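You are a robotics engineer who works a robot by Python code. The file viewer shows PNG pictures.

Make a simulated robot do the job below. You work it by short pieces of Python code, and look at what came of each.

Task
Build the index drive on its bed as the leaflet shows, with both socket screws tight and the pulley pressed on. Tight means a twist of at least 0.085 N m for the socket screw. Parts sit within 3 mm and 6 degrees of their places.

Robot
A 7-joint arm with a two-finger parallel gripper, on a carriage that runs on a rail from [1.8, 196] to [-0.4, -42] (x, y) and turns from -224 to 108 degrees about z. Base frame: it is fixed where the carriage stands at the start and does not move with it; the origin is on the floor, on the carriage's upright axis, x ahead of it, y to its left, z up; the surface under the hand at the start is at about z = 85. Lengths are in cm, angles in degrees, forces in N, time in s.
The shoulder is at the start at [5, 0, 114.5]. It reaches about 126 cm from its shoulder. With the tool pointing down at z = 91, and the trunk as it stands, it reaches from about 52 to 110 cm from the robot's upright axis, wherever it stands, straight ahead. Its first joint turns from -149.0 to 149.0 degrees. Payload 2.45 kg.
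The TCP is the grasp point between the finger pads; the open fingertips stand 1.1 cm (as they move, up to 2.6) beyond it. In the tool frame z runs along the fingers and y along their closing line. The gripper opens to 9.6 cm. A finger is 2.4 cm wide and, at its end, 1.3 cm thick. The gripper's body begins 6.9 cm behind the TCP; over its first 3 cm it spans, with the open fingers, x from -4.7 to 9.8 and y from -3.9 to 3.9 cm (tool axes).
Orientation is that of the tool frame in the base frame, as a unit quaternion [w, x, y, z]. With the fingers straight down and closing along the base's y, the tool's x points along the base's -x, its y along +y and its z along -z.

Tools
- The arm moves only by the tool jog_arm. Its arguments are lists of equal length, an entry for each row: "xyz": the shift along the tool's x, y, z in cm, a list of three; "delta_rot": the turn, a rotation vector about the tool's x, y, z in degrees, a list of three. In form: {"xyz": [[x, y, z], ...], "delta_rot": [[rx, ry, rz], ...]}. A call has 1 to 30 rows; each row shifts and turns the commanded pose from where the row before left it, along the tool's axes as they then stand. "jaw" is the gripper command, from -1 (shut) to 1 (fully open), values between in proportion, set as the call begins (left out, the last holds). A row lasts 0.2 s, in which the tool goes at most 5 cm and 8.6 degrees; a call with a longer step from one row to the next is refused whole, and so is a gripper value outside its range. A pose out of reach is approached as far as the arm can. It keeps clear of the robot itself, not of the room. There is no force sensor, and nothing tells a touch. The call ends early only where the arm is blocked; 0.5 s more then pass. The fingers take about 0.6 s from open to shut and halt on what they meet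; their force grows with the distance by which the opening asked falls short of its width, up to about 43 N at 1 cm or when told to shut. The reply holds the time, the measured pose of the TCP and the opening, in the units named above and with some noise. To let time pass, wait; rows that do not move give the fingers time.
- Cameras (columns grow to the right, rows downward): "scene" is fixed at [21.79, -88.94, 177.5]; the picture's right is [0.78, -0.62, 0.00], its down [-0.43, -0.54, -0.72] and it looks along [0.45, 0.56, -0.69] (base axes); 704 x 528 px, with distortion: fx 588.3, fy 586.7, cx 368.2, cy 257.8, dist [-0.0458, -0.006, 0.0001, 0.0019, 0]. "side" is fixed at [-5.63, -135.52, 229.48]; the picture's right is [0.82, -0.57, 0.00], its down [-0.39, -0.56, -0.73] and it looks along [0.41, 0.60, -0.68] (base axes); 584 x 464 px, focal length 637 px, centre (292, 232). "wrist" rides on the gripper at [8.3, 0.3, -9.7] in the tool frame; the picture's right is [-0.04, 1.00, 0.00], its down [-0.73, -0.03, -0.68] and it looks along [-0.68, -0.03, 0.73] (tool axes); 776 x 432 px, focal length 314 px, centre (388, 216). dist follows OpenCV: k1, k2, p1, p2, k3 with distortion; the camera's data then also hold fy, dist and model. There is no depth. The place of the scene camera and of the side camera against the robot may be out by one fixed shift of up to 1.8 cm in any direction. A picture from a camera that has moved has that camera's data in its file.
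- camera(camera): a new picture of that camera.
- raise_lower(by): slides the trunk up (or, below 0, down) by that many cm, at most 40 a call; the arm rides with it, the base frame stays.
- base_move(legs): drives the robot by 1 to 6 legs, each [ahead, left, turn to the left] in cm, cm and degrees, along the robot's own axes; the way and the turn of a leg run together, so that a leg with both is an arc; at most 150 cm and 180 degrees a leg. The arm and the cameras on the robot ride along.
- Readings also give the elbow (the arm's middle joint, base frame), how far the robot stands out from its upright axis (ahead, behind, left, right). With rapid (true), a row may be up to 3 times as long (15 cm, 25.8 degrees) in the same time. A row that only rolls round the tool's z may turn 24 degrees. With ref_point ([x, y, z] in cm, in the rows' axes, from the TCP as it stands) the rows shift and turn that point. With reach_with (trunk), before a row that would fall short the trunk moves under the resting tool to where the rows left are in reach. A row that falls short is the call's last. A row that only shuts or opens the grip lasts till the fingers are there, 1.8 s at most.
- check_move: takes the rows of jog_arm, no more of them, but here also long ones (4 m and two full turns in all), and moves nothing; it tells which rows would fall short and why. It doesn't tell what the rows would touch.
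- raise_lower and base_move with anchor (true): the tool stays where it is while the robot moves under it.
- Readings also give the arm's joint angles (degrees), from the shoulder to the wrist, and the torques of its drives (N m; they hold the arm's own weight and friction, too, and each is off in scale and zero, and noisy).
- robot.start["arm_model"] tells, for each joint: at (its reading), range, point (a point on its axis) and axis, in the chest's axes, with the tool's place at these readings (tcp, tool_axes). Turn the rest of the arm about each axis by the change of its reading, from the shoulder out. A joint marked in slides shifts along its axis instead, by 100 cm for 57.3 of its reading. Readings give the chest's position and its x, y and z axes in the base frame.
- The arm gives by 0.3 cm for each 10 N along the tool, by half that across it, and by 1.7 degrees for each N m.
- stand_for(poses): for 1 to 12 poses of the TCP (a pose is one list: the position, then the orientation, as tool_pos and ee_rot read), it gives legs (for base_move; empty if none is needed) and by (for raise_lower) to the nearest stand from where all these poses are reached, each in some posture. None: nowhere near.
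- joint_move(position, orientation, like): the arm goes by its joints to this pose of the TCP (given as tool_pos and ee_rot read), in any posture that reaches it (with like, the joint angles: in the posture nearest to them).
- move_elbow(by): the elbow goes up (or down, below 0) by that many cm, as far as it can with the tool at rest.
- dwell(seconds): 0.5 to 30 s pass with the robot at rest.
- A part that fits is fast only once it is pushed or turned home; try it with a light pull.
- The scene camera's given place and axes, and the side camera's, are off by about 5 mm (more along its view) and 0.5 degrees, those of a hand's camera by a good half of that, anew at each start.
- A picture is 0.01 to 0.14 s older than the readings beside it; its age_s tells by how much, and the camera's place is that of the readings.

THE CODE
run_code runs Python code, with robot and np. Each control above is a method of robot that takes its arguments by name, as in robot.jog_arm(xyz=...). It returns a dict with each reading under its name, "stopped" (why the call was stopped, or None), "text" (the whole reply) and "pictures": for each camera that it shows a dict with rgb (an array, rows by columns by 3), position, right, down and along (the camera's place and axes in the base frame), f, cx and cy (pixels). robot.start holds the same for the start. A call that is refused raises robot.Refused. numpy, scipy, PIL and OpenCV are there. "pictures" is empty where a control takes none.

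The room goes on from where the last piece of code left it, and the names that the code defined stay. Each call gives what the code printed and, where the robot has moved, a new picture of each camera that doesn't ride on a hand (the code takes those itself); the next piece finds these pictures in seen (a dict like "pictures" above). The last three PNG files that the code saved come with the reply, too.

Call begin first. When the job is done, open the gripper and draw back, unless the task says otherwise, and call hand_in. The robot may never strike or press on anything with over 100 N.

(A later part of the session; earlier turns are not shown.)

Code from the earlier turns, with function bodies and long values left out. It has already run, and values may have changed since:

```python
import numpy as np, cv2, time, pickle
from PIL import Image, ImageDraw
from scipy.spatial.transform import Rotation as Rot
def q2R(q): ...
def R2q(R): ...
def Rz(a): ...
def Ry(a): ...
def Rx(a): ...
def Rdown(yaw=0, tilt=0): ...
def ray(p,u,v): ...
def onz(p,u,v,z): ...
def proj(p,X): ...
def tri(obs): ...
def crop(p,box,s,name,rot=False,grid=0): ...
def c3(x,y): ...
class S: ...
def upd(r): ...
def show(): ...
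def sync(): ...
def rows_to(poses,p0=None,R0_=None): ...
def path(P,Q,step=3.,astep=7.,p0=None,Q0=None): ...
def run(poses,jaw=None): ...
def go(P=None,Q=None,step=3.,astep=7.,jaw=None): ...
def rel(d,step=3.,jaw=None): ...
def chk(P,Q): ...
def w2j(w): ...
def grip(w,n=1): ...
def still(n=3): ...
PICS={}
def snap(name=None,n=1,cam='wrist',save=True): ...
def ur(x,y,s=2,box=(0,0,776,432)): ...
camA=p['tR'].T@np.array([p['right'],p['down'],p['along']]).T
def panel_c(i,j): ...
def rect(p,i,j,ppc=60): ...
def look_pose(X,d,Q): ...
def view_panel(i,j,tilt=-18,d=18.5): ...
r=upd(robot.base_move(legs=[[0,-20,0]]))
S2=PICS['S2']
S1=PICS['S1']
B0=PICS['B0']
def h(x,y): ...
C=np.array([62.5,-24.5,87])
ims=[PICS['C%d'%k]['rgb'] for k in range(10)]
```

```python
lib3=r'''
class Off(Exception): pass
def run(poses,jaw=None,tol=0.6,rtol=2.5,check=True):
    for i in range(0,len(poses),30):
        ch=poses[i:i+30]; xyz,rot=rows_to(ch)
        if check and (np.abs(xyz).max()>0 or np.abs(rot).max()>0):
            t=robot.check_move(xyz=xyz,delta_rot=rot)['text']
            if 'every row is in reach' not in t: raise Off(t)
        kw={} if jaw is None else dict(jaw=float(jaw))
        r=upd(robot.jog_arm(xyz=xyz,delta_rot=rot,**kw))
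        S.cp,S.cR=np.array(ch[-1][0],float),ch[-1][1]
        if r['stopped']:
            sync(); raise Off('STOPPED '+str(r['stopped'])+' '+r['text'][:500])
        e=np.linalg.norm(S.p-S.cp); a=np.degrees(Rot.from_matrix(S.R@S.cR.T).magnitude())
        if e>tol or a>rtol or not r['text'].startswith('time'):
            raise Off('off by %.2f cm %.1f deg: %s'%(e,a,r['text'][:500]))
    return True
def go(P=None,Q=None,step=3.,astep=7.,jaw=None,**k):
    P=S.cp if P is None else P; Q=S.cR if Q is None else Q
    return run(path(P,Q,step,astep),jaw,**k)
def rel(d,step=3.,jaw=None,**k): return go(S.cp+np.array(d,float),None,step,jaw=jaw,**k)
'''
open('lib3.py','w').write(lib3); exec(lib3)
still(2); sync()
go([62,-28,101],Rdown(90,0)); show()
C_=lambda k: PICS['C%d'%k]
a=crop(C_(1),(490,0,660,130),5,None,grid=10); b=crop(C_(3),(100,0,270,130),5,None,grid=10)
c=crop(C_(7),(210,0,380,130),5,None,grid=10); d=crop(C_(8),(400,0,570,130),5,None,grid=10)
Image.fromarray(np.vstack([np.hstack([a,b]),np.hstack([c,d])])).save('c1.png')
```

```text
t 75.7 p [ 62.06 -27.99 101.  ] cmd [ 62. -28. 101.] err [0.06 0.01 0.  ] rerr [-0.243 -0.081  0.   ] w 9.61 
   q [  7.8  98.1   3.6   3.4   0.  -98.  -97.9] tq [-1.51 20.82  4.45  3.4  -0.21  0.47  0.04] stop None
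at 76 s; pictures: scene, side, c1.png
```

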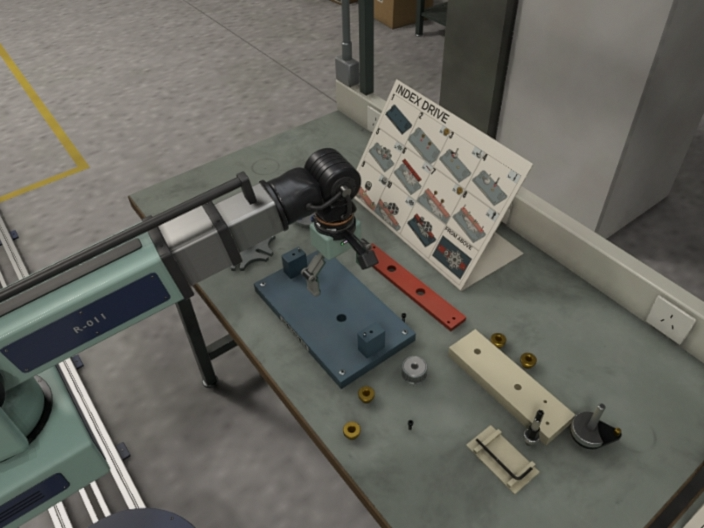

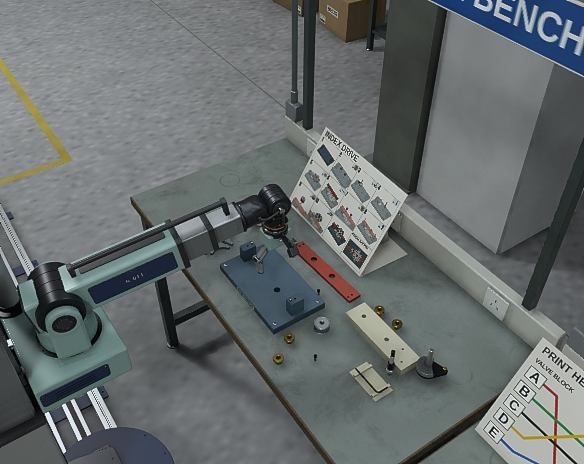

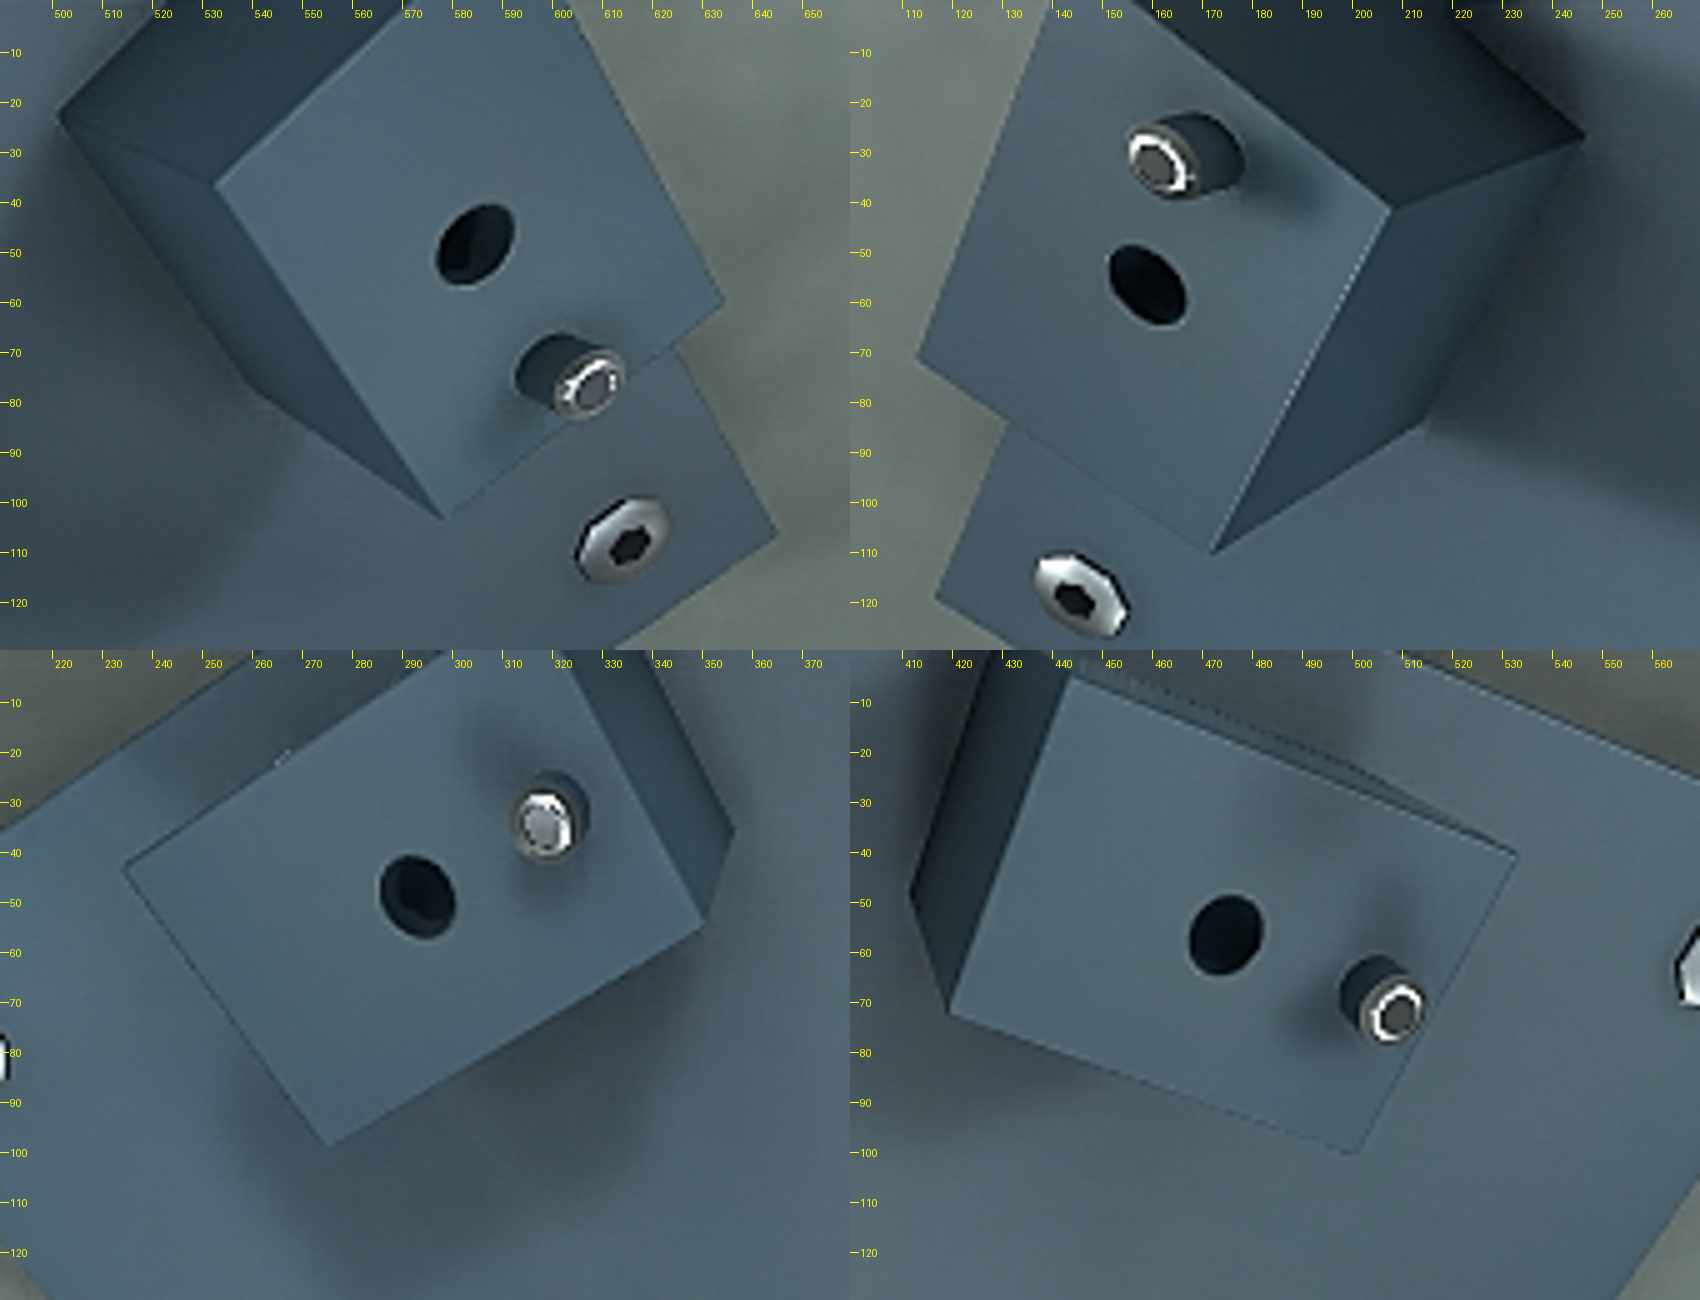

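```python
print('Lhole',tri([(C_(1),584.6,48.3),(C_(3),159,56.4)]))
print('Lpin',tri([(C_(1),607.7,76.5),(C_(3),160.3,32.3)]))
print('L fi',tri([(C_(1),532.6,36.2),(C_(3),171.6,110)]))
print('L bi',tri([(C_(1),578,103),(C_(3),207.8,41)]))
print('L bo',onz(C_(1),634,59.4,92.9),'L fo',onz(C_(3),112.6,70.8,92.9))
print('Rhole',tri([(C_(7),293,48.8),(C_(8),474.7,56.5),(C_(1),281.5,304)]))
print('Rpin',tri([(C_(7),318,34.3),(C_(8),508.7,72.2)]))
print('R bo',tri([(C_(7),233.8,43),(C_(8),443.4,4.5)]))
print('R bi',tri([(C_(7),275,98.4),(C_(8),419,72)]))
print('R fi',tri([(C_(7),350.6,54),(C_(8),500,100.5)]))
```

```text
Lhole (array([62.426, -9.864, 91.916]), [0.44, 0.44])
Lpin (array([63.983, -9.89 , 92.778]), [0.449, 0.449])
L fi (array([ 60.12 , -11.276,  91.869]), [0.456, 0.456])
L bi (array([ 64.673, -11.34 ,  91.932]), [0.45, 0.45])
L bo [63.921 -9.226 92.9  ] L fo [60.841 -8.359 92.9  ]
Rhole (array([ 62.701, -37.416,  92.057]), [0.27, 0.543, 0.681])
Rpin (array([ 61.465, -37.263,  92.712]), [0.241, 0.241])
R bo (array([ 65.32 , -38.751,  91.914]), [0.25, 0.25])
R bi (array([ 65.34 , -35.85 ,  91.885]), [0.255, 0.255])
R fi (array([ 60.769, -35.789,  91.795]), [0.254, 0.254])
at 76 s; pictures: none, as the robot has not moved
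```

```python
from scipy.optimize import least_squares
O={}
def ob(n,*l):
    for k,u,v in l: O.setdefault(n,[]).append((k,u,v))
ob('Lhole',('C1',584.6,48.3),('C3',159,56.4),('C5',1401-776,969-864))
ob('Lpin',('C1',607.7,76.5),('C3',160.3,32.3))
ob('Lfi',('C1',532.6,36.2),('C3',171.6,110))
ob('Lbi',('C1',578,103),('C3',207.8,41))
ob('Rhole',('C7',293,48.8),('C8',474.7,56.5),('C1',281.5,304),('C9',1070.5-776,509-432),('C6',200,159),('C2',387,758-432),('S1',*h(954,390)))
ob('Rpin',('C7',318,34.3),('C8',508.7,72.2),('S1',*h(963,362)))
ob('Rbo',('C7',233.8,43),('C8',443.4,4.5))
ob('Rbi',('C7',275,98.4),('C8',419,72))
ob('Rfi',('C7',350.6,54),('C8',500,100.5))
ob('h1',('C0',461.5,180),('C1',1220-776,122),('C2',379,527-432),('C3',1089-776,555-432),('C4',378.5,952-864),('C5',1243-776,966-864),('C7',1208.5-776,240),('C8',368.5,683-432),('C9',1204.5-776,641-432),('S2',*h(853,340)),('S1',*h(1330,326)))
ob('h2',('C0',346.5,183),('C1',1136-776,200.5),('C2',384,638-432),('C3',1181-776,629-432),('C4',384.5,1047-864),('C5',1132.5-776,1011-864),('C6',368,161),('C7',1163-776,161),('C8',401,603-432),('C9',1162.5-776,577.5-432),('S2',*h(662,346)),('S1',*h(1134,331)))
ob('BL',('C1',645,106),('S1',*h(1446,475)),('C8',262.5,728-432),('C7',1168-776,323))
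ob('FL',('C3',116.4,119),('S2',*h(1116,123)),('C0',645,46),('C6',662,122))
ob('BR',('S1',*h(869,489)),('C7',942-776,68),('C9',934-776,496-432),('C2',473,727-432))
ob('FR',('S2',*h(337,150)),('C0',138,65),('C8',611,476-432),('C2',304,731-432))
def adj(p,he,f=None):
    A=np.array([p['right'],p['down'],p['along']]).T
    U,_,Vt=np.linalg.svd(A); A=U@Vt
    q=dict(p); q['position']=p['position']+A@he[:3]; A2=A@Rot.from_rotvec(he[3:6],degrees=True).as_matrix()
    q['right'],q['down'],q['along']=A2.T
    if f: q['f']=f
    return q
ns=list(O); X0=np.array([tri([(PICS[k],u,v) for k,u,v in O[n]])[0] for n in ns])
def res(x,ff=False):
    he=x[:6]; f=313.8+(x[6] if ff else 0); X=x[7:].reshape(-1,3); r=[x[6]*.01]
    P={k:adj(PICS[k],he,f) for k in PICS if k[0] in 'CS'}
    for n,Xi in zip(ns,X):
        for k,u,v in O[n]: r+=list(proj(P[k],Xi)-[u,v])
    return np.array(r)
for ff in (False,True):
    o=least_squares(res,np.r_[np.zeros(7),X0.ravel()],args=(ff,),loss='soft_l1'); print(o.x[:7],np.sqrt(np.mean(o.fun**2)))
    print({n:x.round(2).tolist() for n,x in zip(ns,o.x[7:].reshape(-1,3))})
    if not ff: o0=o
```

```text
[ 0.576  0.333  0.684 -0.057  0.09   0.115 -0.   ] 0.737246044646043
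{'Lhole': [62.81, -10.62, 92.45], 'Lpin': [64.29, -10.65, 93.23], 'Lfi': [60.64, -11.97, 92.38], 'Lbi': [64.97, -12.03, 92.42], 'Rhole': [62.54, -36.64, 92.45], 'Rpin': [61.02, -36.63, 93.15], 'Rbo': [64.69, -38.05, 92.41], 'Rbi': [64.7, -35.29, 92.37], 'Rfi': [60.36, -35.24, 92.33], 'h1': [62.7, -18.07, 87.36], 'h2': [62.63, -27.1, 87.35], 'BL': [71.73, -8.26, 87.45], 'FL': [53.83, -8.05, 87.38], 'BR': [71.54, -39.17, 87.31], 'FR': [53.53, -38.99, 87.31]}
[ 0.595  0.35   0.855 -0.021  0.044  0.141 -2.61 ] 0.7258745518016911
{'Lhole': [62.82, -10.66, 92.46], 'Lpin': [64.29, -10.69, 93.23], 'Lfi': [60.66, -12.0, 92.4], 'Lbi': [64.97, -12.06, 92.43], 'Rhole': [62.53, -36.62, 92.47], 'Rpin': [61.01, -36.6, 93.15], 'Rbo': [64.68, -38.01, 92.42], 'Rbi': [64.69, -35.27, 92.38], 'Rfi': [60.36, -35.21, 92.34], 'h1': [62.7, -18.06, 87.37], 'h2': [62.63, -27.1, 87.35], 'BL': [71.73, -8.27, 87.49], 'FL': [53.83, -8.04, 87.38], 'BR': [71.53, -39.17, 87.33], 'FR': [53.52, -38.98, 87.33]}
at 76 s; pictures: none, as the robot has not moved
```

```python
lib4=r'''
from scipy.optimize import least_squares
from scipy.ndimage import map_coordinates, gaussian_filter
def adj(p,he,f=None):
    A=np.array([p['right'],p['down'],p['along']]).T
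    U,_,Vt=np.linalg.svd(A); A=U@Vt
    q=dict(p); q['position']=p['position']+A@he[:3]; A2=A@Rot.from_rotvec(he[3:6],degrees=True).as_matrix()
    q['right'],q['down'],q['along']=A2.T
    if f: q['f']=f
    return q
def axes(p): return np.array([p['right'],p['down'],p['along']]).T
def circ(c,r,n=36,a0=0,a1=360,R=None):
    a=np.radians(a0+(a1-a0)*(np.arange(n)+.5)/n)
    P=np.c_[np.cos(a),np.sin(a),0*a]*r; T=np.c_[-np.sin(a),np.cos(a),0*a]
    if R is not None: P=P@R.T; T=T@R.T
    return np.array(c)+P,T
def seg(a,b,n=12,m=0.06):
    a=np.array(a,float);b=np.array(b,float); t=np.linspace(m,1-m,n)[:,None]
    return a+(b-a)*t, np.tile((b-a)/np.linalg.norm(b-a),(n,1))
def cat(l): return np.vstack([a for a,b in l]),np.vstack([b for a,b in l])
def gimg(p):
    if 'g' not in p: p['g']=gaussian_filter(p['rgb'].astype(float),(0.6,0.6,0))
    return p['g']
def find_edges(p,P,T,rng=3.,thr=3.,mask=None,sign=0):
    g=gimg(p); uv=proj(p,P); t=proj(p,P+T*0.01)-uv; t/=np.linalg.norm(t,axis=1)[:,None]+1e-12; n=np.c_[-t[:,1],t[:,0]]
    s=np.arange(-rng-1,rng+1.01,0.25)
    prof=0
    for k in (-1,0,1):
        q=uv[:,None,:]+s[None,:,None]*n[:,None,:]+k*0.8*t[:,None,:]
        prof=prof+np.stack([map_coordinates(g[...,c],[q[...,1],q[...,0]],order=1,mode='nearest') for c in range(3)],-1)/3
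    d=prof[:,4:]-prof[:,:-4]; sc=s[2:-2]
    m=np.linalg.norm(d,axis=2)/1.732
    if sign: m=m*(d.sum(2)*sign>0)
    w=m*np.exp(-0.5*(sc/(rng*1.2))**2)
    i=np.argmax(w[:,2:-2],1)+2; N=np.arange(len(P))
    for _ in range(3):
        j=np.clip(i,1,len(sc)-2); i=np.where(m[N,j+1]>m[N,j],j+1,np.where(m[N,j-1]>m[N,j],j-1,j))
    i=np.clip(i,2,len(sc)-3)
    a,b,c=m[N,i-2],m[N,i],m[N,i+2]; den=a-2*b+c
    off=sc[i]+np.clip(np.where(den<-1e-9,0.5*(a-c)/np.minimum(den,-1e-9),0),-1,1)*0.5
    H,W=g.shape[:2]
    z=(P-p['position'])@p['along']
    ok=(b>thr)&(np.abs(off)<rng)&(uv[:,0]>3)&(uv[:,0]<W-4)&(uv[:,1]>3)&(uv[:,1]<H-4)&(z>1)&(den<0)
    if mask is not None: ok&=~mask[np.clip(uv[:,1].round().astype(int),0,H-1),np.clip(uv[:,0].round().astype(int),0,W-1)]
    return uv+off[:,None]*n,n,ok
def overlay(p,sets,box=None,s=2,name=None,grid=0):
    H,W=p['rgb'].shape[:2]; box=box or (0,0,W,H); im=crop(p,box,s,None,grid=grid); d=ImageDraw.Draw(im)
    for uv,col in sets:
        uv=np.atleast_2d(uv)
        if uv.shape[1]==3: uv=proj(p,uv)
        for u,v in uv:
            x=(u+.5-box[0])*s;y=(v+.5-box[1])*s; d.ellipse([x-1,y-1,x+1,y+1],fill=col)
    if name: im.save(name)
    return im
def tile(ims,nc,name):
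    ims=[np.array(i) for i in ims]; H=max(i.shape[0] for i in ims); W=max(i.shape[1] for i in ims)
    nr=(len(ims)+nc-1)//nc; o=np.zeros((H*nr,W*nc,3),np.uint8)
    for k,i in enumerate(ims): o[k//nc*H:k//nc*H+i.shape[0],k%nc*W:k%nc*W+i.shape[1]]=i
    Image.fromarray(o).save(name)
def boxat(p,X,r): 
    u,v=proj(p,X); return (int(u-r),int(v-r),int(u-r)+2*r,int(v-r)+2*r)
def polymask(polys,dil=3):
    m=np.zeros((432,776),np.uint8)
    for q in polys: cv2.fillPoly(m,[np.array(q,np.int32)],1)
    return cv2.dilate(m,np.ones((2*dil+1,2*dil+1),np.uint8))>0
BODY=[(95,432),(115,392),(150,372),(200,370),(240,352),(262,352),(268,346),(440,343),(450,355),(480,346),(520,364),(570,367),(590,390),(603,432)]
MOPEN=polymask([BODY,[(245,156),(212,162),(170,230),(125,238),(112,262),(130,280),(150,292),(195,375),(255,360),(213,292),(226,287),(266,205)],[(502,146),(535,150),(572,217),(610,220),(628,243),(622,265),(590,295),(540,368),(485,350),(535,280),(523,279),(488,195)]])
def hit_box(o,P,lo,hi):
    d=P-o; d=np.where(np.abs(d)<1e-9,1e-9,d); t1=(lo-o)/d; t2=(hi-o)/d
    tn=np.minimum(t1,t2).max(1); tf=np.maximum(t1,t2).min(1)
    return (tn<tf)&(tn<0.995)&(tf>0)
'''
open('lib4.py','w').write(lib4); exec(lib4)
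HE=o0.x[:6].copy()
# bed params: cx,cy,cz,yaw, W,L, y1,y2, rh, ypost, pw,pl,ph, rs
def bedm(b):
    cx,cy,cz,yaw,W,L,y1,y2,rh,yp,pw,pl,ph,rs=b
    l=[]; c=[(-W,-L),(W,-L),(W,L),(-W,L)]
    for i in range(4): l.append(seg((*c[i],0),(*c[(i+1)%4],0),30,0.02))
    l+=[circ((0,y1,0),rh,30),circ((0,y2,0),rh,30)]
    for sg in (1,-1):
        l.append(circ((0,sg*yp,ph),rs,16))
        c=[(-pw,sg*yp-pl),(pw,sg*yp-pl),(pw,sg*yp+pl),(-pw,sg*yp+pl)]
        for i in range(4): l.append(seg((*c[i],ph),(*c[(i+1)%4],ph),8,0.1))
    P,T=cat(l); R=Rz(yaw); return P@R.T+[cx,cy,cz],T@R.T
b0=np.array([62.66,-23.62,87.35,-0.5,9.0,15.47,5.55,-3.48,0.9,13.0,2.17,1.38,5.07,0.3])
def bedvis(p,b,P):
    R=Rz(b[3]); o=R.T@(p['position']-b[:3]); Q=(P-b[:3])@R; v=np.ones(len(P),bool)
    for sg in (1,-1): v&=~(hit_box(o,Q,np.array([-b[10]-.15,sg*b[9]-b[11]-.15,0]),np.array([b[10]+.15,sg*b[9]+b[11]+.15,b[12]+.2]))&(Q[:,2]<1))
    return v
ks=['C%d'%i for i in range(10)]+['S1','S2']
PP={k:adj(PICS[k],HE) for k in ks}
for k in ks: gimg(PP[k])
dp=np.zeros((len(ks),6)); b=b0.copy(); df=0
for it,rng in enumerate((4,3,2,1.5)):
    P,T=bedm(b); E={}
    for i,k in enumerate(ks):
        q=adj(PP[k],dp[i],313.8+df); uv,n,ok=find_edges(q,P,T,rng,3,MOPEN); ok&=bedvis(q,b,P); E[k]=(uv,n,ok)
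    def res(x):
        b=x[:14]; d=x[15:].reshape(-1,6); P,T=bedm(b); r=[]
        for i,k in enumerate(ks):
            uv,n,ok=E[k]; r.append(((proj(adj(PP[k],d[i],313.8+x[14]),P[ok])-uv[ok])*n[ok]).sum(1)/0.25)
        r.append((d/[.1,.1,.1,.25,.25,.25]).ravel()); r.append([x[14]*(100 if it<3 else 0.01)])
        return np.concatenate(r)
    o=least_squares(res,np.r_[b,df,dp.ravel()],loss='soft_l1',max_nfev=15); b=o.x[:14]; df=o.x[14]; dp=o.x[15:].reshape(-1,6)
    print(b,df,np.median(np.abs(o.fun))*.25,len(o.fun))
print(dp)
P,T=bedm(b)
tile([overlay(adj(PP[k],dp[ks.index(k)],313.8+df),[(P,'red'),(E[k][0][E[k][2]],'yellow')],s=2) for k in ('C1','C8')],1,'c1.png')
```

```text
[ 62.648 -23.589  87.358  -0.506   9.001  15.517   5.509  -3.509   1.029  13.028   2.194   1.384   5.016   0.325] 0.002069271516297052 0.12403061678142528 2260
[ 62.649 -23.585  87.366  -0.53    8.995  15.515   5.508  -3.509   1.032  13.028   2.195   1.384   5.015   0.327] 0.0025688938691948745 0.11089693654946195 2281
[ 62.65  -23.585  87.368  -0.534   8.994  15.513   5.508  -3.509   1.032  13.028   2.194   1.384   5.013   0.327] 0.0024302118744155992 0.10532116907136144 2285
[ 62.651 -23.59   87.404  -0.531   8.964  15.459   5.488  -3.498   1.028  12.995   2.187   1.381   4.988   0.326] 0.9496671079629667 0.1033449857364685 2288
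[[-0.058  0.071  0.035  0.089  0.053  0.079]
 [-0.001 -0.118  0.021 -0.008  0.044  0.09 ]
 [ 0.025  0.148  0.061  0.093  0.165  0.223]
 [-0.049  0.029 -0.107  0.029  0.136  0.08 ]
 [ 0.008 -0.045  0.062 -0.105  0.088  0.128]
 [-0.082 -0.085 -0.044  0.072 -0.024  0.105]
 [ 0.053 -0.027 -0.03   0.194 -0.015  0.106]
 [-0.043  0.045  0.014  0.082  0.179  0.116]
 [-0.067 -0.005  0.04  -0.038  0.106  0.148]
 [-0.012  0.008 -0.007  0.019  0.14   0.111]
 [ 0.011 -0.005  0.015  0.121  0.144  0.111]
 [ 0.02   0.027 -0.138  0.036  0.056  0.055]]
at 76 s; pictures: c1.png
```

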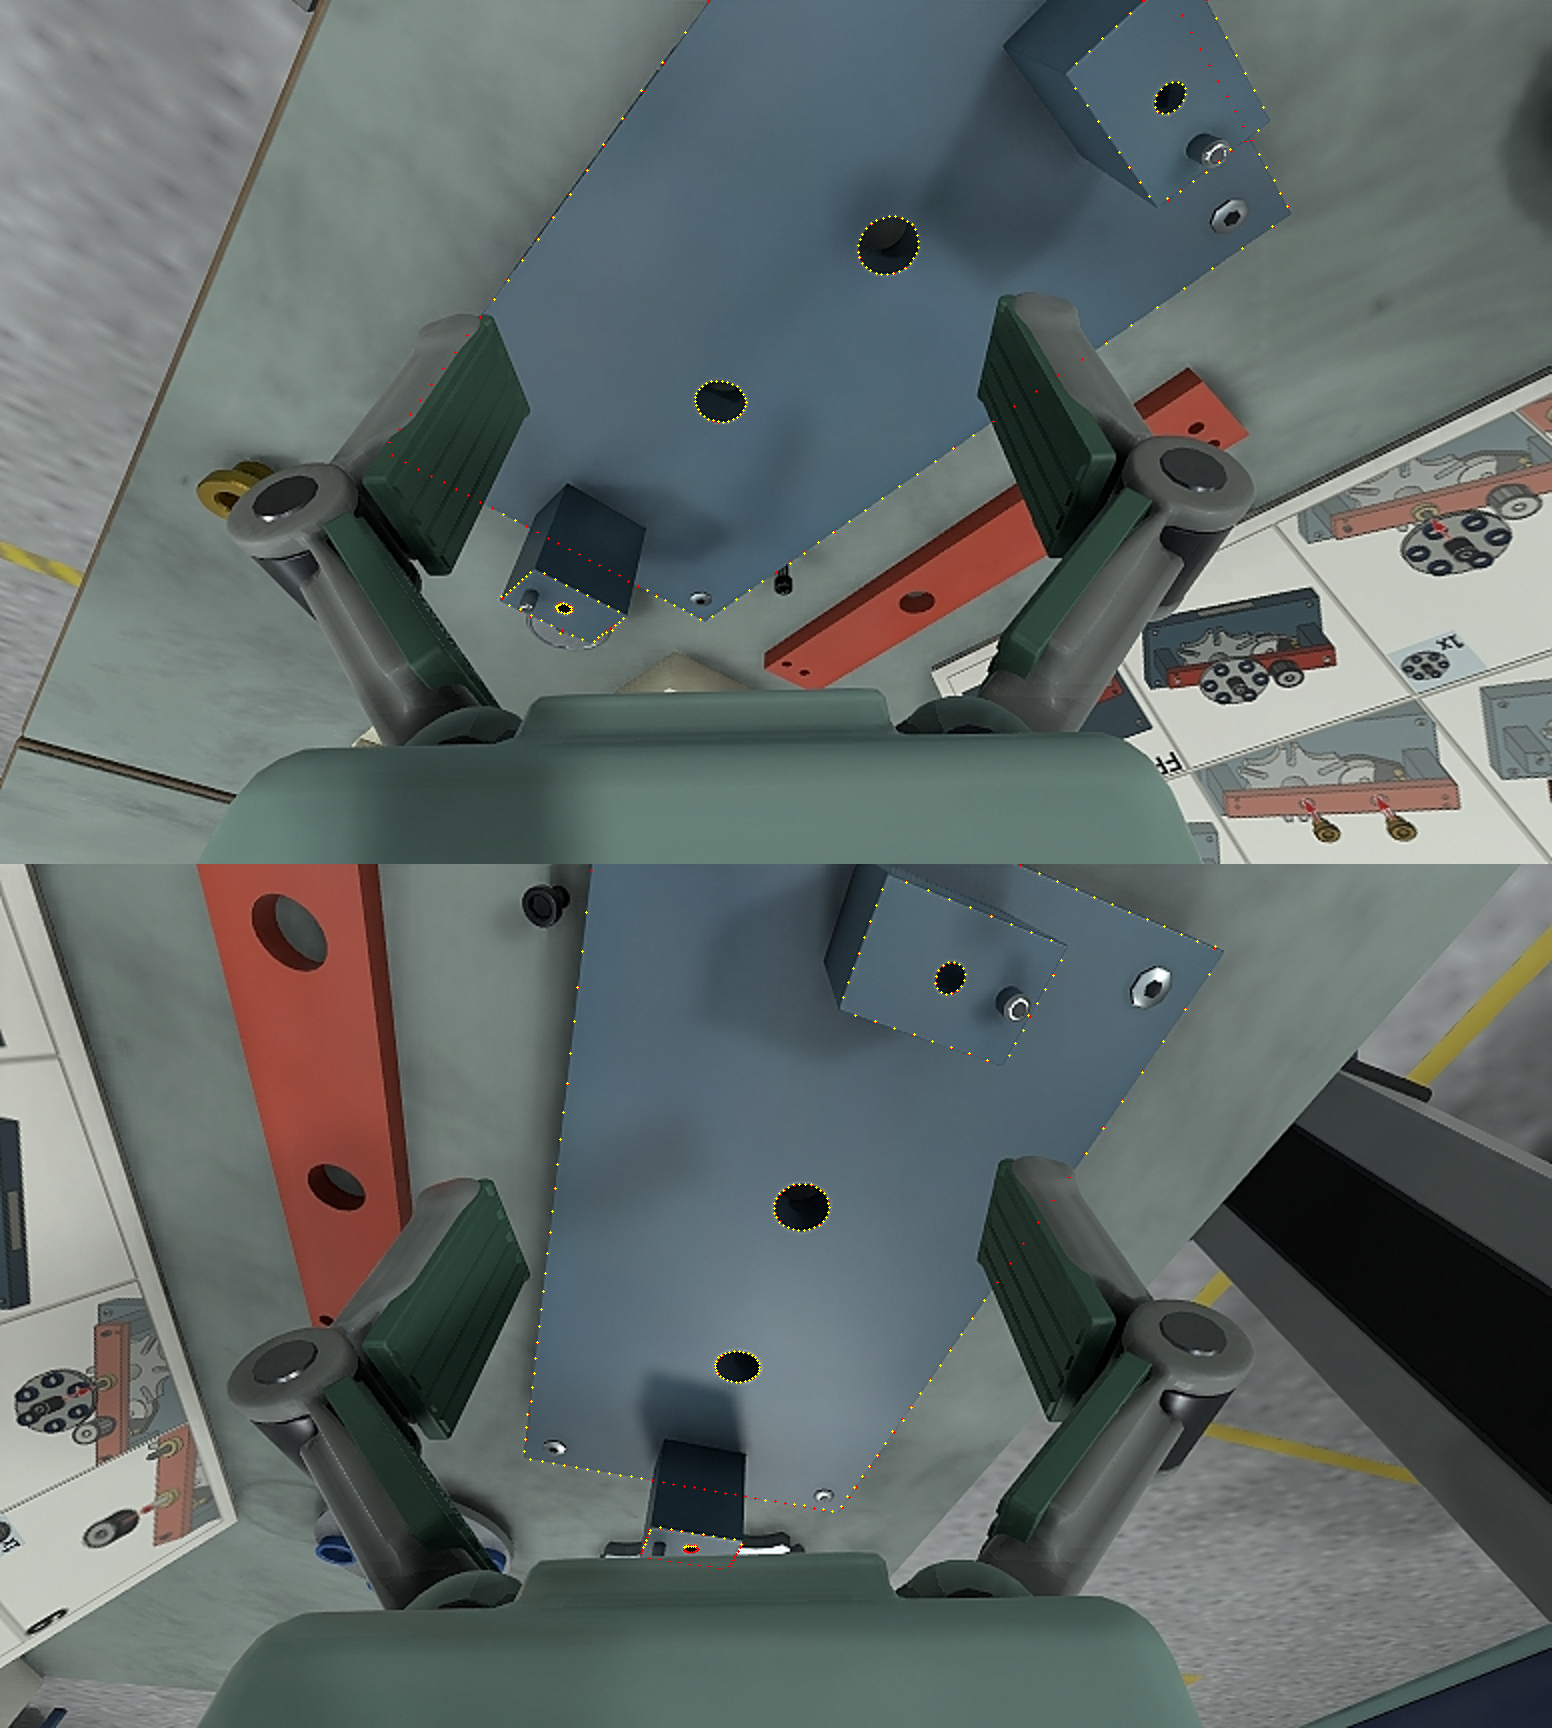

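```python
BN=np.array([62.65,-23.585,87.37,-0.533,9.0,15.5,5.5,-3.5,1.03,13.0,2.195,1.385,5.0,0.326])
def bed_locate(p,b=None,mask=MOPEN,rngs=(4,2,1.5),extra=None,keep=None,prior=(.15,.3)):
    b=BN if b is None else b
    P,T=bedm(b)
    if keep is not None: k=keep(P); P,T=P[k],T[k]
    if extra is not None: P,T=cat([(P,T),extra])
    gimg(p); d=np.zeros(6)
    for rng in rngs:
        q=adj(p,d); uv,n,ok=find_edges(q,P,T,rng,3,mask); ok&=bedvis(q,b,P)
        f=lambda x: np.r_[((proj(adj(p,x),P[ok])-uv[ok])*n[ok]).sum(1)/0.2, x/([prior[0]]*3+[prior[1]]*3)]
        o=least_squares(f,d,loss='cauchy'); d=o.x
    q=adj(p,d); q['d']=d; q['nok']=int(ok.sum()); q['med']=float(np.median(np.abs(o.fun[:-6]))*.2); q['cov']=np.linalg.inv(o.jac.T@o.jac); q['E']=uv[ok]
    return q
LL={k:bed_locate(PP[k]) for k in ks}
for k,q in LL.items():
    A=axes(q)
    print(k,q['nok'],round(q['med'],3),'vs cam',q['d'],'vs tool',q['tR'].T@(q['position']-q['tp']),Rot.from_matrix(camA.T@q['tR'].T@A).as_rotvec(degrees=True),'vs cmd',q['cR'].T@(q['position']-q['cp']), 'sd',np.sqrt(np.diag(q['cov']))[:3])
```

```text
C0 166 0.127 vs cam [-0.051  0.04   0.05   0.058  0.041  0.087] vs tool [ 7.67   0.844 -9.392] [0.043 0.165 0.107] vs cmd [ 7.646  0.823 -9.297] sd [0.021 0.016 0.006]
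C1 200 0.081 vs cam [-0.044 -0.13   0.07   0.001  0.154  0.121] vs tool [ 7.647  0.803 -9.433] [0.058 0.242 0.099] vs cmd [ 7.571  0.724 -9.274] sd [0.012 0.012 0.004]
C2 174 0.135 vs cam [0.024 0.161 0.096 0.17  0.165 0.206] vs tool [ 7.466  0.636 -9.448] [0.151 0.345 0.253] vs cmd [ 7.514  0.712 -9.356] sd [0.022 0.022 0.01 ]
C3 195 0.118 vs cam [-0.006  0.046 -0.061  0.11   0.048  0.062] vs tool [ 7.413  0.774 -9.352] [ 0.015 -0.024  0.18 ] vs cmd [ 7.43   0.822 -9.383] sd [0.011 0.014 0.004]
C4 189 0.088 vs cam [ 0.022 -0.022  0.076 -0.014  0.056  0.119] vs tool [ 7.514  0.686 -9.555] [0.006 0.27  0.162] vs cmd [ 7.527  0.696 -9.31 ] sd [0.018 0.011 0.007]
C5 181 0.134 vs cam [-0.082 -0.139 -0.021 -0.011 -0.043  0.157] vs tool [ 7.684  0.958 -9.503] [-0.003  0.03   0.156] vs cmd [ 3.473  7.148 -8.556] sd [0.025 0.014 0.006]
C6 160 0.088 vs cam [ 0.057 -0.082  0.006  0.092  0.013  0.053] vs tool [ 7.739  1.038 -9.535] [0.064 0.078 0.071] vs cmd [ 5.703  3.784 -9.466] sd [0.02  0.013 0.007]
C7 215 0.095 vs cam [-0.005 -0.004  0.092 -0.002  0.086  0.033] vs tool [ 7.619  0.988 -9.353] [0.023 0.275 0.118] vs cmd [ 7.569  4.39  -9.081] sd [0.01  0.013 0.006]
C8 206 0.14 vs cam [-0.082  0.048  0.064  0.108  0.138  0.093] vs tool [ 7.456  0.88  -9.545] [0.209 0.466 0.222] vs cmd [ 8.237  6.066 -8.82 ] sd [0.01  0.012 0.005]
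C9 214 0.11 vs cam [0.028 0.038 0.002 0.107 0.05  0.107] vs tool [ 7.54   0.909 -9.498] [0.124 0.197 0.234] vs cmd [ 7.129  6.482 -8.982] sd [0.009 0.01  0.006]
S1 168 0.117 vs cam [ 0.032 -0.071 -0.039 -0.026 -0.005  0.07 ] vs tool [ 7.628  0.854 -9.448] [-0.094  0.025  0.076] vs cmd [ 7.811  0.833 -9.253] sd [0.014 0.029 0.021]
S2 148 0.153 vs cam [ 0.022 -0.041 -0.12  -0.073  0.082  0.054] vs tool [ 7.736  0.994 -9.372] [-0.071  0.197  0.116] vs cmd [ 7.695  0.844 -9.347] sd [0.036 0.03  0.01 ]
at 76 s; pictures: none, as the robot has not moved
```

```python
go([58,-23,100],Rdown(0,0)); still(1); show()
ims=[]
for w in (9.6,7,5,4,3,2,1,0):
    grip(w); still(2); p=snap('G%g'%w,n=3,save=False); print(w,S.w)
    ims.append(crop(p,(190,100,580,380),2,None,grid=20))
tile(ims[:4],2,'c1.png'); tile(ims[4:],2,'c2.png')
```

```text
t 79.3 p [ 58.13 -22.91  99.86] cmd [ 58. -23. 100.] err [ 0.13  0.09 -0.14] rerr [ 0.115  0.    -0.   ] w 9.61 
   q [  3.1  97.6   2.3   2.1   0.  -97.5  -3.1] tq [-1.26 18.63  4.77  3.77 -0.21  0.33  0.  ] stop None
9.6 9.61
7 7.02
5 5.0
4 3.99
3 3.0
2 1.97
1 1.0
0 0.0
at 92 s; pictures: scene, side, c1.png, c2.png
```

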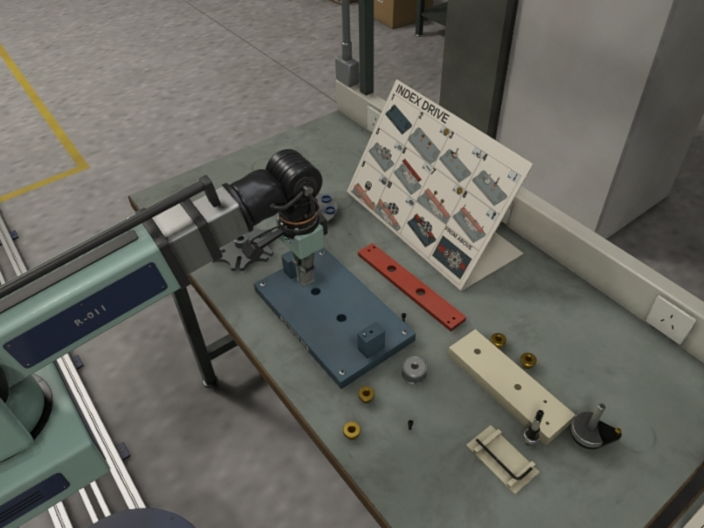

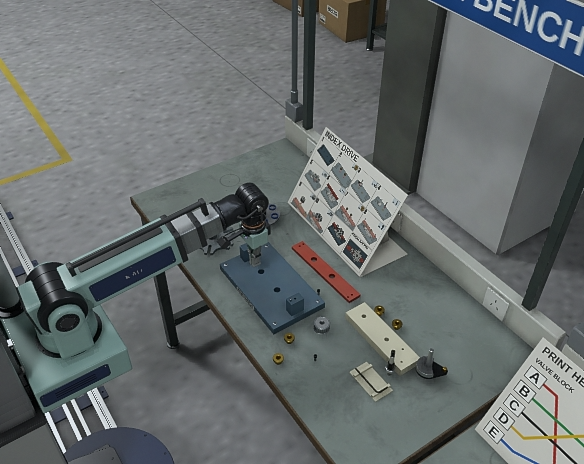

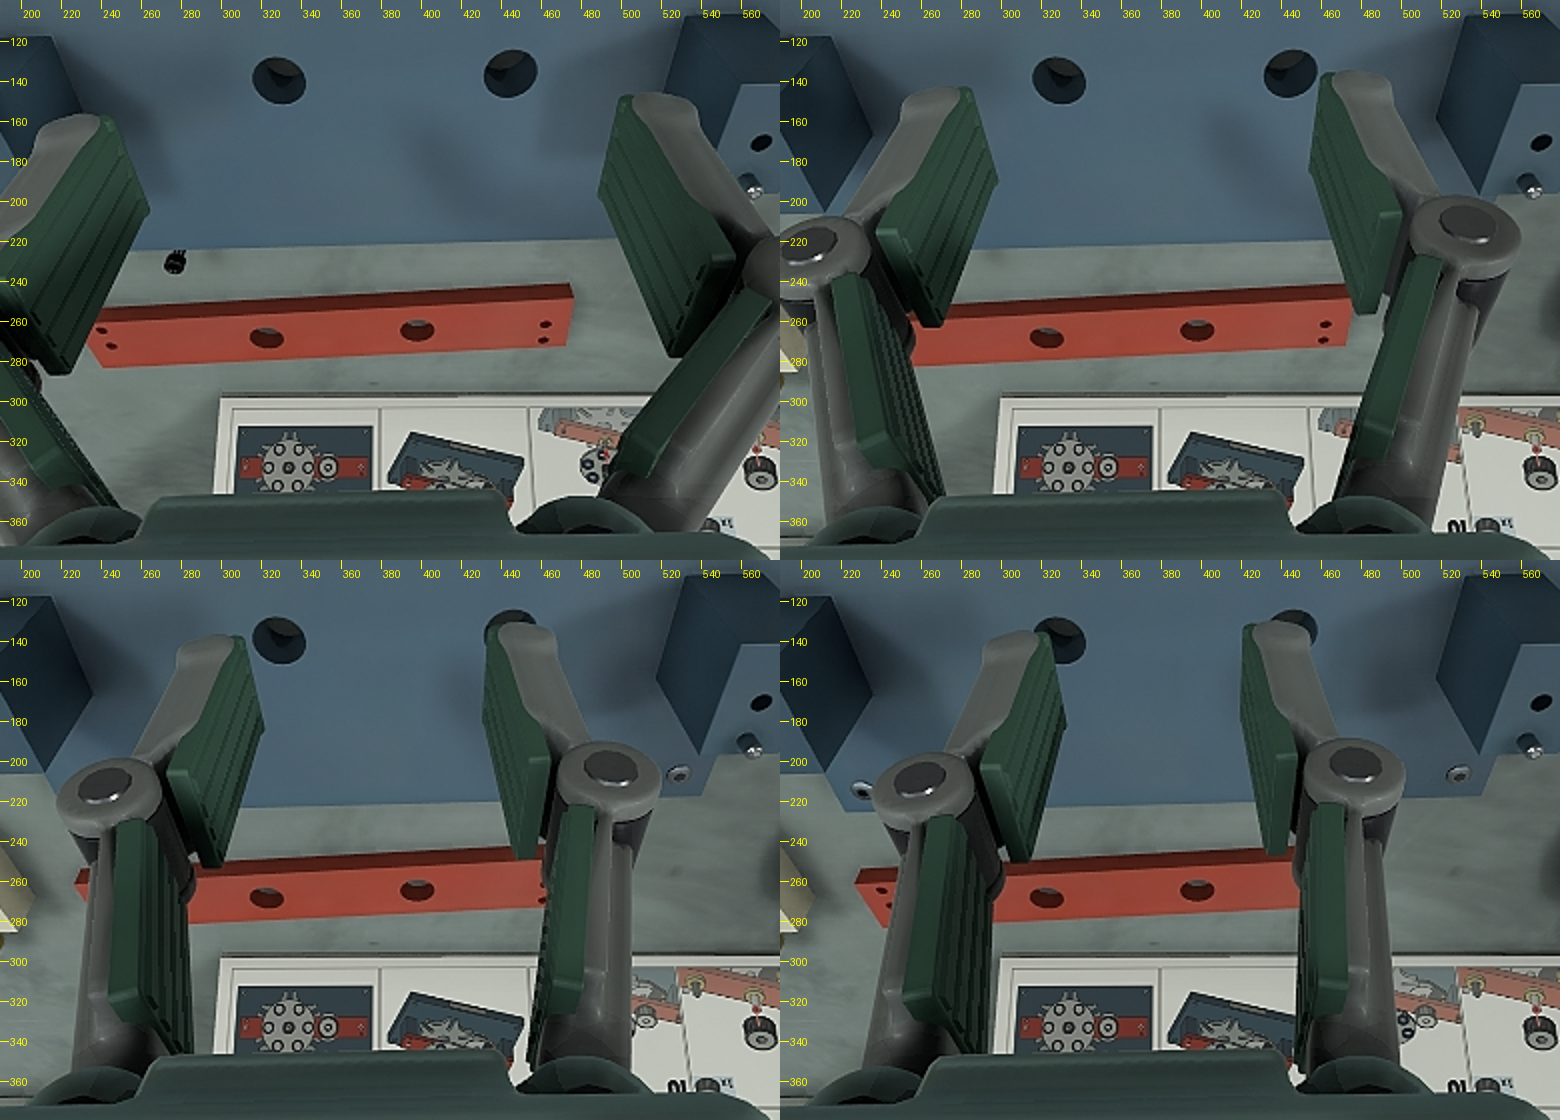

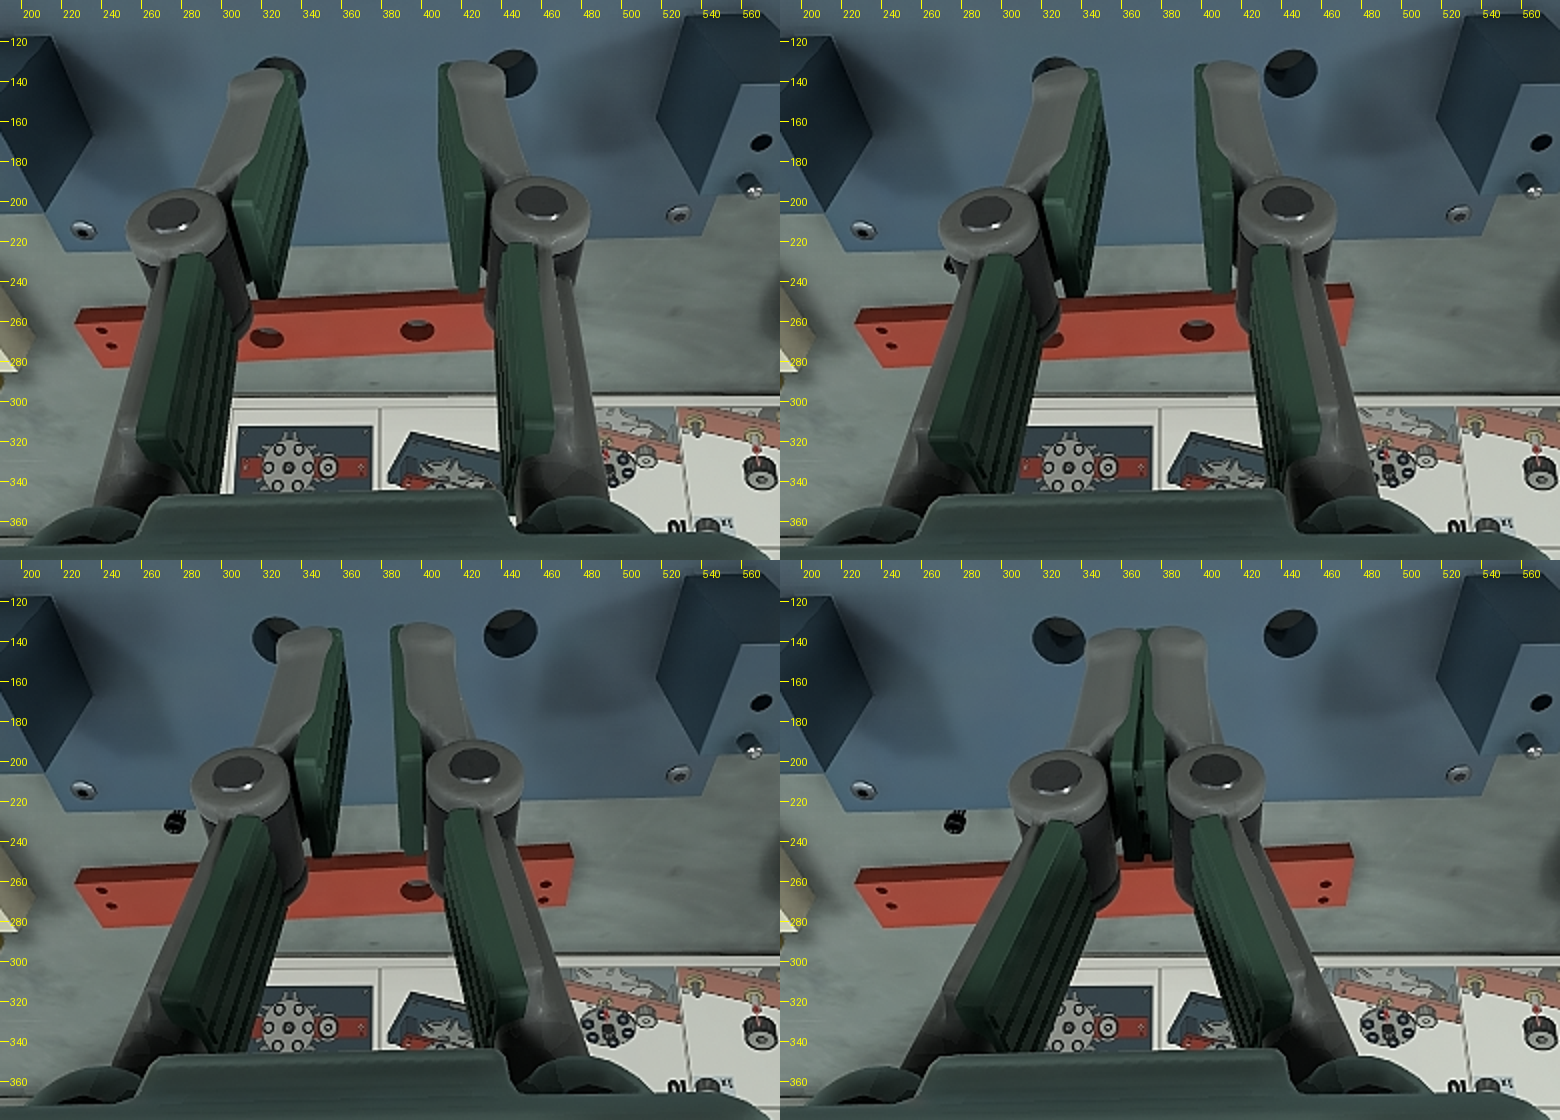

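```python
HE=HE+np.array([0,0,0.02,0.04,0.07,0.10])
U,_,Vt=np.linalg.svd(camA); camA=U@Vt
CA=camA@Rot.from_rotvec([0.04,0.19,0.15],degrees=True).as_matrix(); CT=np.array([7.58,0.83,-9.40])
TC=dict(position=CT,right=CA[:,0],down=CA[:,1],along=CA[:,2],f=313.8,cx=388.,cy=216.)
def onplane(p,u,v,n,d):
    o,r=ray(p,u,v); n=np.array(n,float); return o+r*(d-o@n)/(r@n)
for w,a,b_,c,d in [(9.61,(246,158),(498.5,148),(264,204.5),(488,196)),(7.02,(286,143.5),(459.5,137),(298,189),(453.5,184)),(5,(312,138),(432.5,133.5),(321,183),(430,179)),(3,(336,134.5),(408.5,131),(343,180),(408,177))]:
    for l,r_ in ((a,b_),(c,d)):
        o,d1=ray(TC,*l); o,d2=ray(TC,*r_)
        A=np.c_[-d1,d2]; t=np.linalg.lstsq(A,[0,w,0],rcond=None)[0]
        print(w,o+d1*t[0],o+d2*t[1])
for w,uv in [(9.6,(246,158)),(7,(286,143.5)),(5,(312,138)),(4,(324,135.5)),(3,(336,134.5)),(2,(348,134)),(1,(360,134)),(0,(371,134))]:
    print(w,onplane(TC,*uv,[1,0,0],1.1))
print(proj(TC,[0,0,0]),proj(TC,[0,0,2.6]),proj(TC,[1.2,0,2.6]))
```

```text
9.61 [ 1.259 -4.828  0.967] [1.272 4.782 0.975]
9.61 [-1.043 -4.832  0.907] [-1.015  4.778  0.93 ]
7.02 [ 1.246 -3.523  1.98 ] [1.238 3.497 1.976]
7.02 [-1.018 -3.549  1.889] [-1.035  3.471  1.875]
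5 [ 1.222 -2.537  2.397] [1.214 2.463 2.393]
5 [-0.981 -2.546  2.232] [-0.977  2.454  2.234]
3 [ 1.318 -1.523  2.434] [1.341 1.477 2.446]
3 [-0.956 -1.54   2.368] [-0.931  1.459  2.386]
9.6 [ 1.1   -4.97   1.227]
7 [ 1.1   -3.624  2.243]
5 [ 1.1   -2.601  2.623]
4 [ 1.1   -2.115  2.8  ]
3 [ 1.1   -1.605  2.847]
2 [ 1.1   -1.089  2.849]
1 [ 1.1   -0.571  2.808]
0 [ 1.1  -0.1   2.77]
[373.274 195.087] [375.009 158.263] [373.043 133.709]
at 92 s; pictures: none, as the robot has not moved
```

```python
lib5=r'''
def tip(w): return 2.6-(4.95-np.sqrt(4.95**2-(w/2-1.25)**2))
def cam_from(p,P,Q):
    q=dict(p); q['position']=np.array(P)+Q@CT; q['right'],q['down'],q['along']=(Q@CA).T; return q
def toolcam(p): return cam_from(p,np.zeros(3),np.eye(3))
def tool_of(q):
    Q=axes(q)@CA.T; return q['position']-Q@CT,Q
OFF=np.zeros(3)
def cc(p): return cam_from(p,p['cp']+OFF,p['cR'])
def rc(p): return adj(p,HE)
def gmask(w):
    # fingers' outline for opening w
    if w>9.3: return MOPEN
    t=tip(w); polys=[BODY]
    for sg in (-1,1):
        pts=[(x,sg*(w/2+y),z) for x in (-1.2,1.35) for y,z in ((0,t),(1.35,t),(1.5,t-3.4),(0,t-3.9))]
        polys.append(cv2.convexHull(proj(TC,np.array(pts)).astype(np.int32))[:,0])
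        pts=[(x,sg*(w/2+y),z) for x in (-1.3,1.5) for y,z in ((0.3,t-3.4),(2.3,t-3.4),(2.3,t-5),(0.3,t-5))]+[(x,sg*y,-6.5) for x in (-1.3,1.5) for y in (1.2,3.4)]
        polys.append(cv2.convexHull(proj(TC,np.array(pts)).astype(np.int32))[:,0])
    return polymask(polys,2)
LOG=[]
def look(name='v',n=2,bed=True,settle=1,mask=None,**k):
    if settle: still(settle)
    p=snap(name,n=n,save=False); q=cc(p)
    if bed:
        m=gmask(S.w) if mask is None else (gmask(S.w)|mask)
        q=bed_locate(q,mask=m,**k); P,Q=tool_of(q)
        LOG.append((p['cp'],p['cR'],p['tp'],tool_of(rc(p))[0],P,Q))
        print(name,'bedfix n',q['nok'],'med %.2f'%q['med'],'tool',P,'-cmd',P-p['cp'],'rot',Rot.from_matrix(Q@p['cR'].T).as_rotvec(degrees=True),'sd',np.sqrt(np.diag(q['cov']))[:3],'| read-cmd',p['tp']-p['cp'],'cam-cmd',tool_of(rc(p))[0]-p['cp'])
    V[name]=q; return q
V={}
'''
open('lib5.py','w').write(lib5); exec(lib5)
for k in LL: V[k]=LL[k]
V['S0']=rc(PICS['S0']); V['B0']=bed_locate(rc(PICS['B0']))
print('b1',tri([(V['S1'],*h(776,191)),(V['S2'],*h(261,210)),(V['C0'],93.5,104)]))
print('b2',tri([(V['S1'],*h(660,14)),(V['S2'],*h(72,41))]))
print('b3',tri([(V['S1'],*h(695,632)),(V['B0'],*h(262,466))]))
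print('b4',tri([(V['S1'],*h(596,641)),(V['B0'],*h(151,482)),(V['S0'],*h(941,515))]))
print('pulley',tri([(V['S1'],*h(760,411)),(V['B0'],*h(173,117)),(V['S0'],*h(1280,182))]))
print('screwA',tri([(V['S1'],*h(562,255)),(V['S2'],*h(68,271))]))
print('screwB',tri([(V['B0'],*h(492,270)),(V['S0'],*h(1455,321)),(V['C8'],270.5,21)]))
print('wheel',tri([(V['S2'],*h(1421,236)),(V['C6'],746,221)]))
print('dial',tri([(V['B0'],*h(1372,360)),(V['S2'],*h(1255,578))]))
print('crank top',tri([(V['S0'],*h(608,588)),(V['S1'],*h(226,736))]))
print('shaft top',tri([(V['S0'],*h(722,420)),(V['C3'],1530-776,837-432)]))
grip(9.6)
for k,(yaw,tilt) in enumerate([(0,0),(-40,-10),(50,0)]):
    Q=Rdown(yaw,tilt); P=look_pose([56.3,-44,86.5],18,Q)+Rz(yaw)@np.array([1.5,0,0]); print(P)
    go([P[0],P[1],99],Q); go(P,Q); look('b1_%d'%k)
    go([P[0],P[1],96],Q)
tile([crop(V['b1_%d'%k],(0,0,776,432),1,None) for k in range(3)],2,'c1.png')
tile([crop(V['b1_%d'%k],boxat(V['b1_%d'%k],[56.3,-44,86.3],55),5,None,grid=10) for k in range(3)],3,'c2.png')
```

```text
b1 (array([ 55.81 , -43.463,  86.931]), [0.039, 0.038, 0.06])
b2 (array([ 49.472, -47.436,  86.984]), [0.037, 0.037])
b3 (array([ 83.157, -49.935,  86.983]), [0.065, 0.065])
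b4 (array([ 83.901, -56.601,  86.97 ]), [0.075, 0.046, 0.046])
pulley (array([ 66.177, -44.683,  87.448]), [0.03, 0.029, 0.029])
screwA (array([ 57.939, -52.885,  87.369]), [0.009, 0.009])
screwB (array([ 72.742, -34.109,  87.339]), [0.034, 0.052, 0.071])
wheel (array([58.618,  5.657, 87.852]), [0.003, 0.003])
dial (array([78.158,  5.575, 88.551]), [0.024, 0.024])
crank top (array([ 79.672, -72.996,  95.84 ]), [0.032, 0.032])
shaft top (array([ 72.062, -67.531,  94.887]), [0.045, 0.045])
[ 53.92  -43.906  89.988]
b1_0 bedfix n 82 med 0.09 tool [ 53.872 -43.805  89.947] -cmd [-0.048  0.101 -0.041] rot [ 0.026 -0.048 -0.001] sd [0.012 0.014 0.021] | read-cmd [ 0.01  -0.014  0.022] cam-cmd [ 0.058  0.09  -0.048]
[ 54.118 -42.047  89.261]
b1_1 bedfix n 48 med 0.09 tool [ 54.109 -42.144  89.186] -cmd [-0.009 -0.097 -0.075] rot [ 0.231  0.099 -0.103] sd [0.027 0.021 0.018] | read-cmd [ 0.152 -0.163 -0.151] cam-cmd [-0.039  0.043  0.026]
[ 54.698 -45.763  89.988]
b1_2 bedfix n 65 med 0.03 tool [ 54.596 -45.667  89.863] -cmd [-0.102  0.096 -0.125] rot [-0.078 -0.14  -0.323] sd [0.015 0.015 0.029] | read-cmd [-0.038  0.073 -0.218] cam-cmd [-0.126  0.105 -0.102]
at 109 s; pictures: scene, side, c1.png, c2.png
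```

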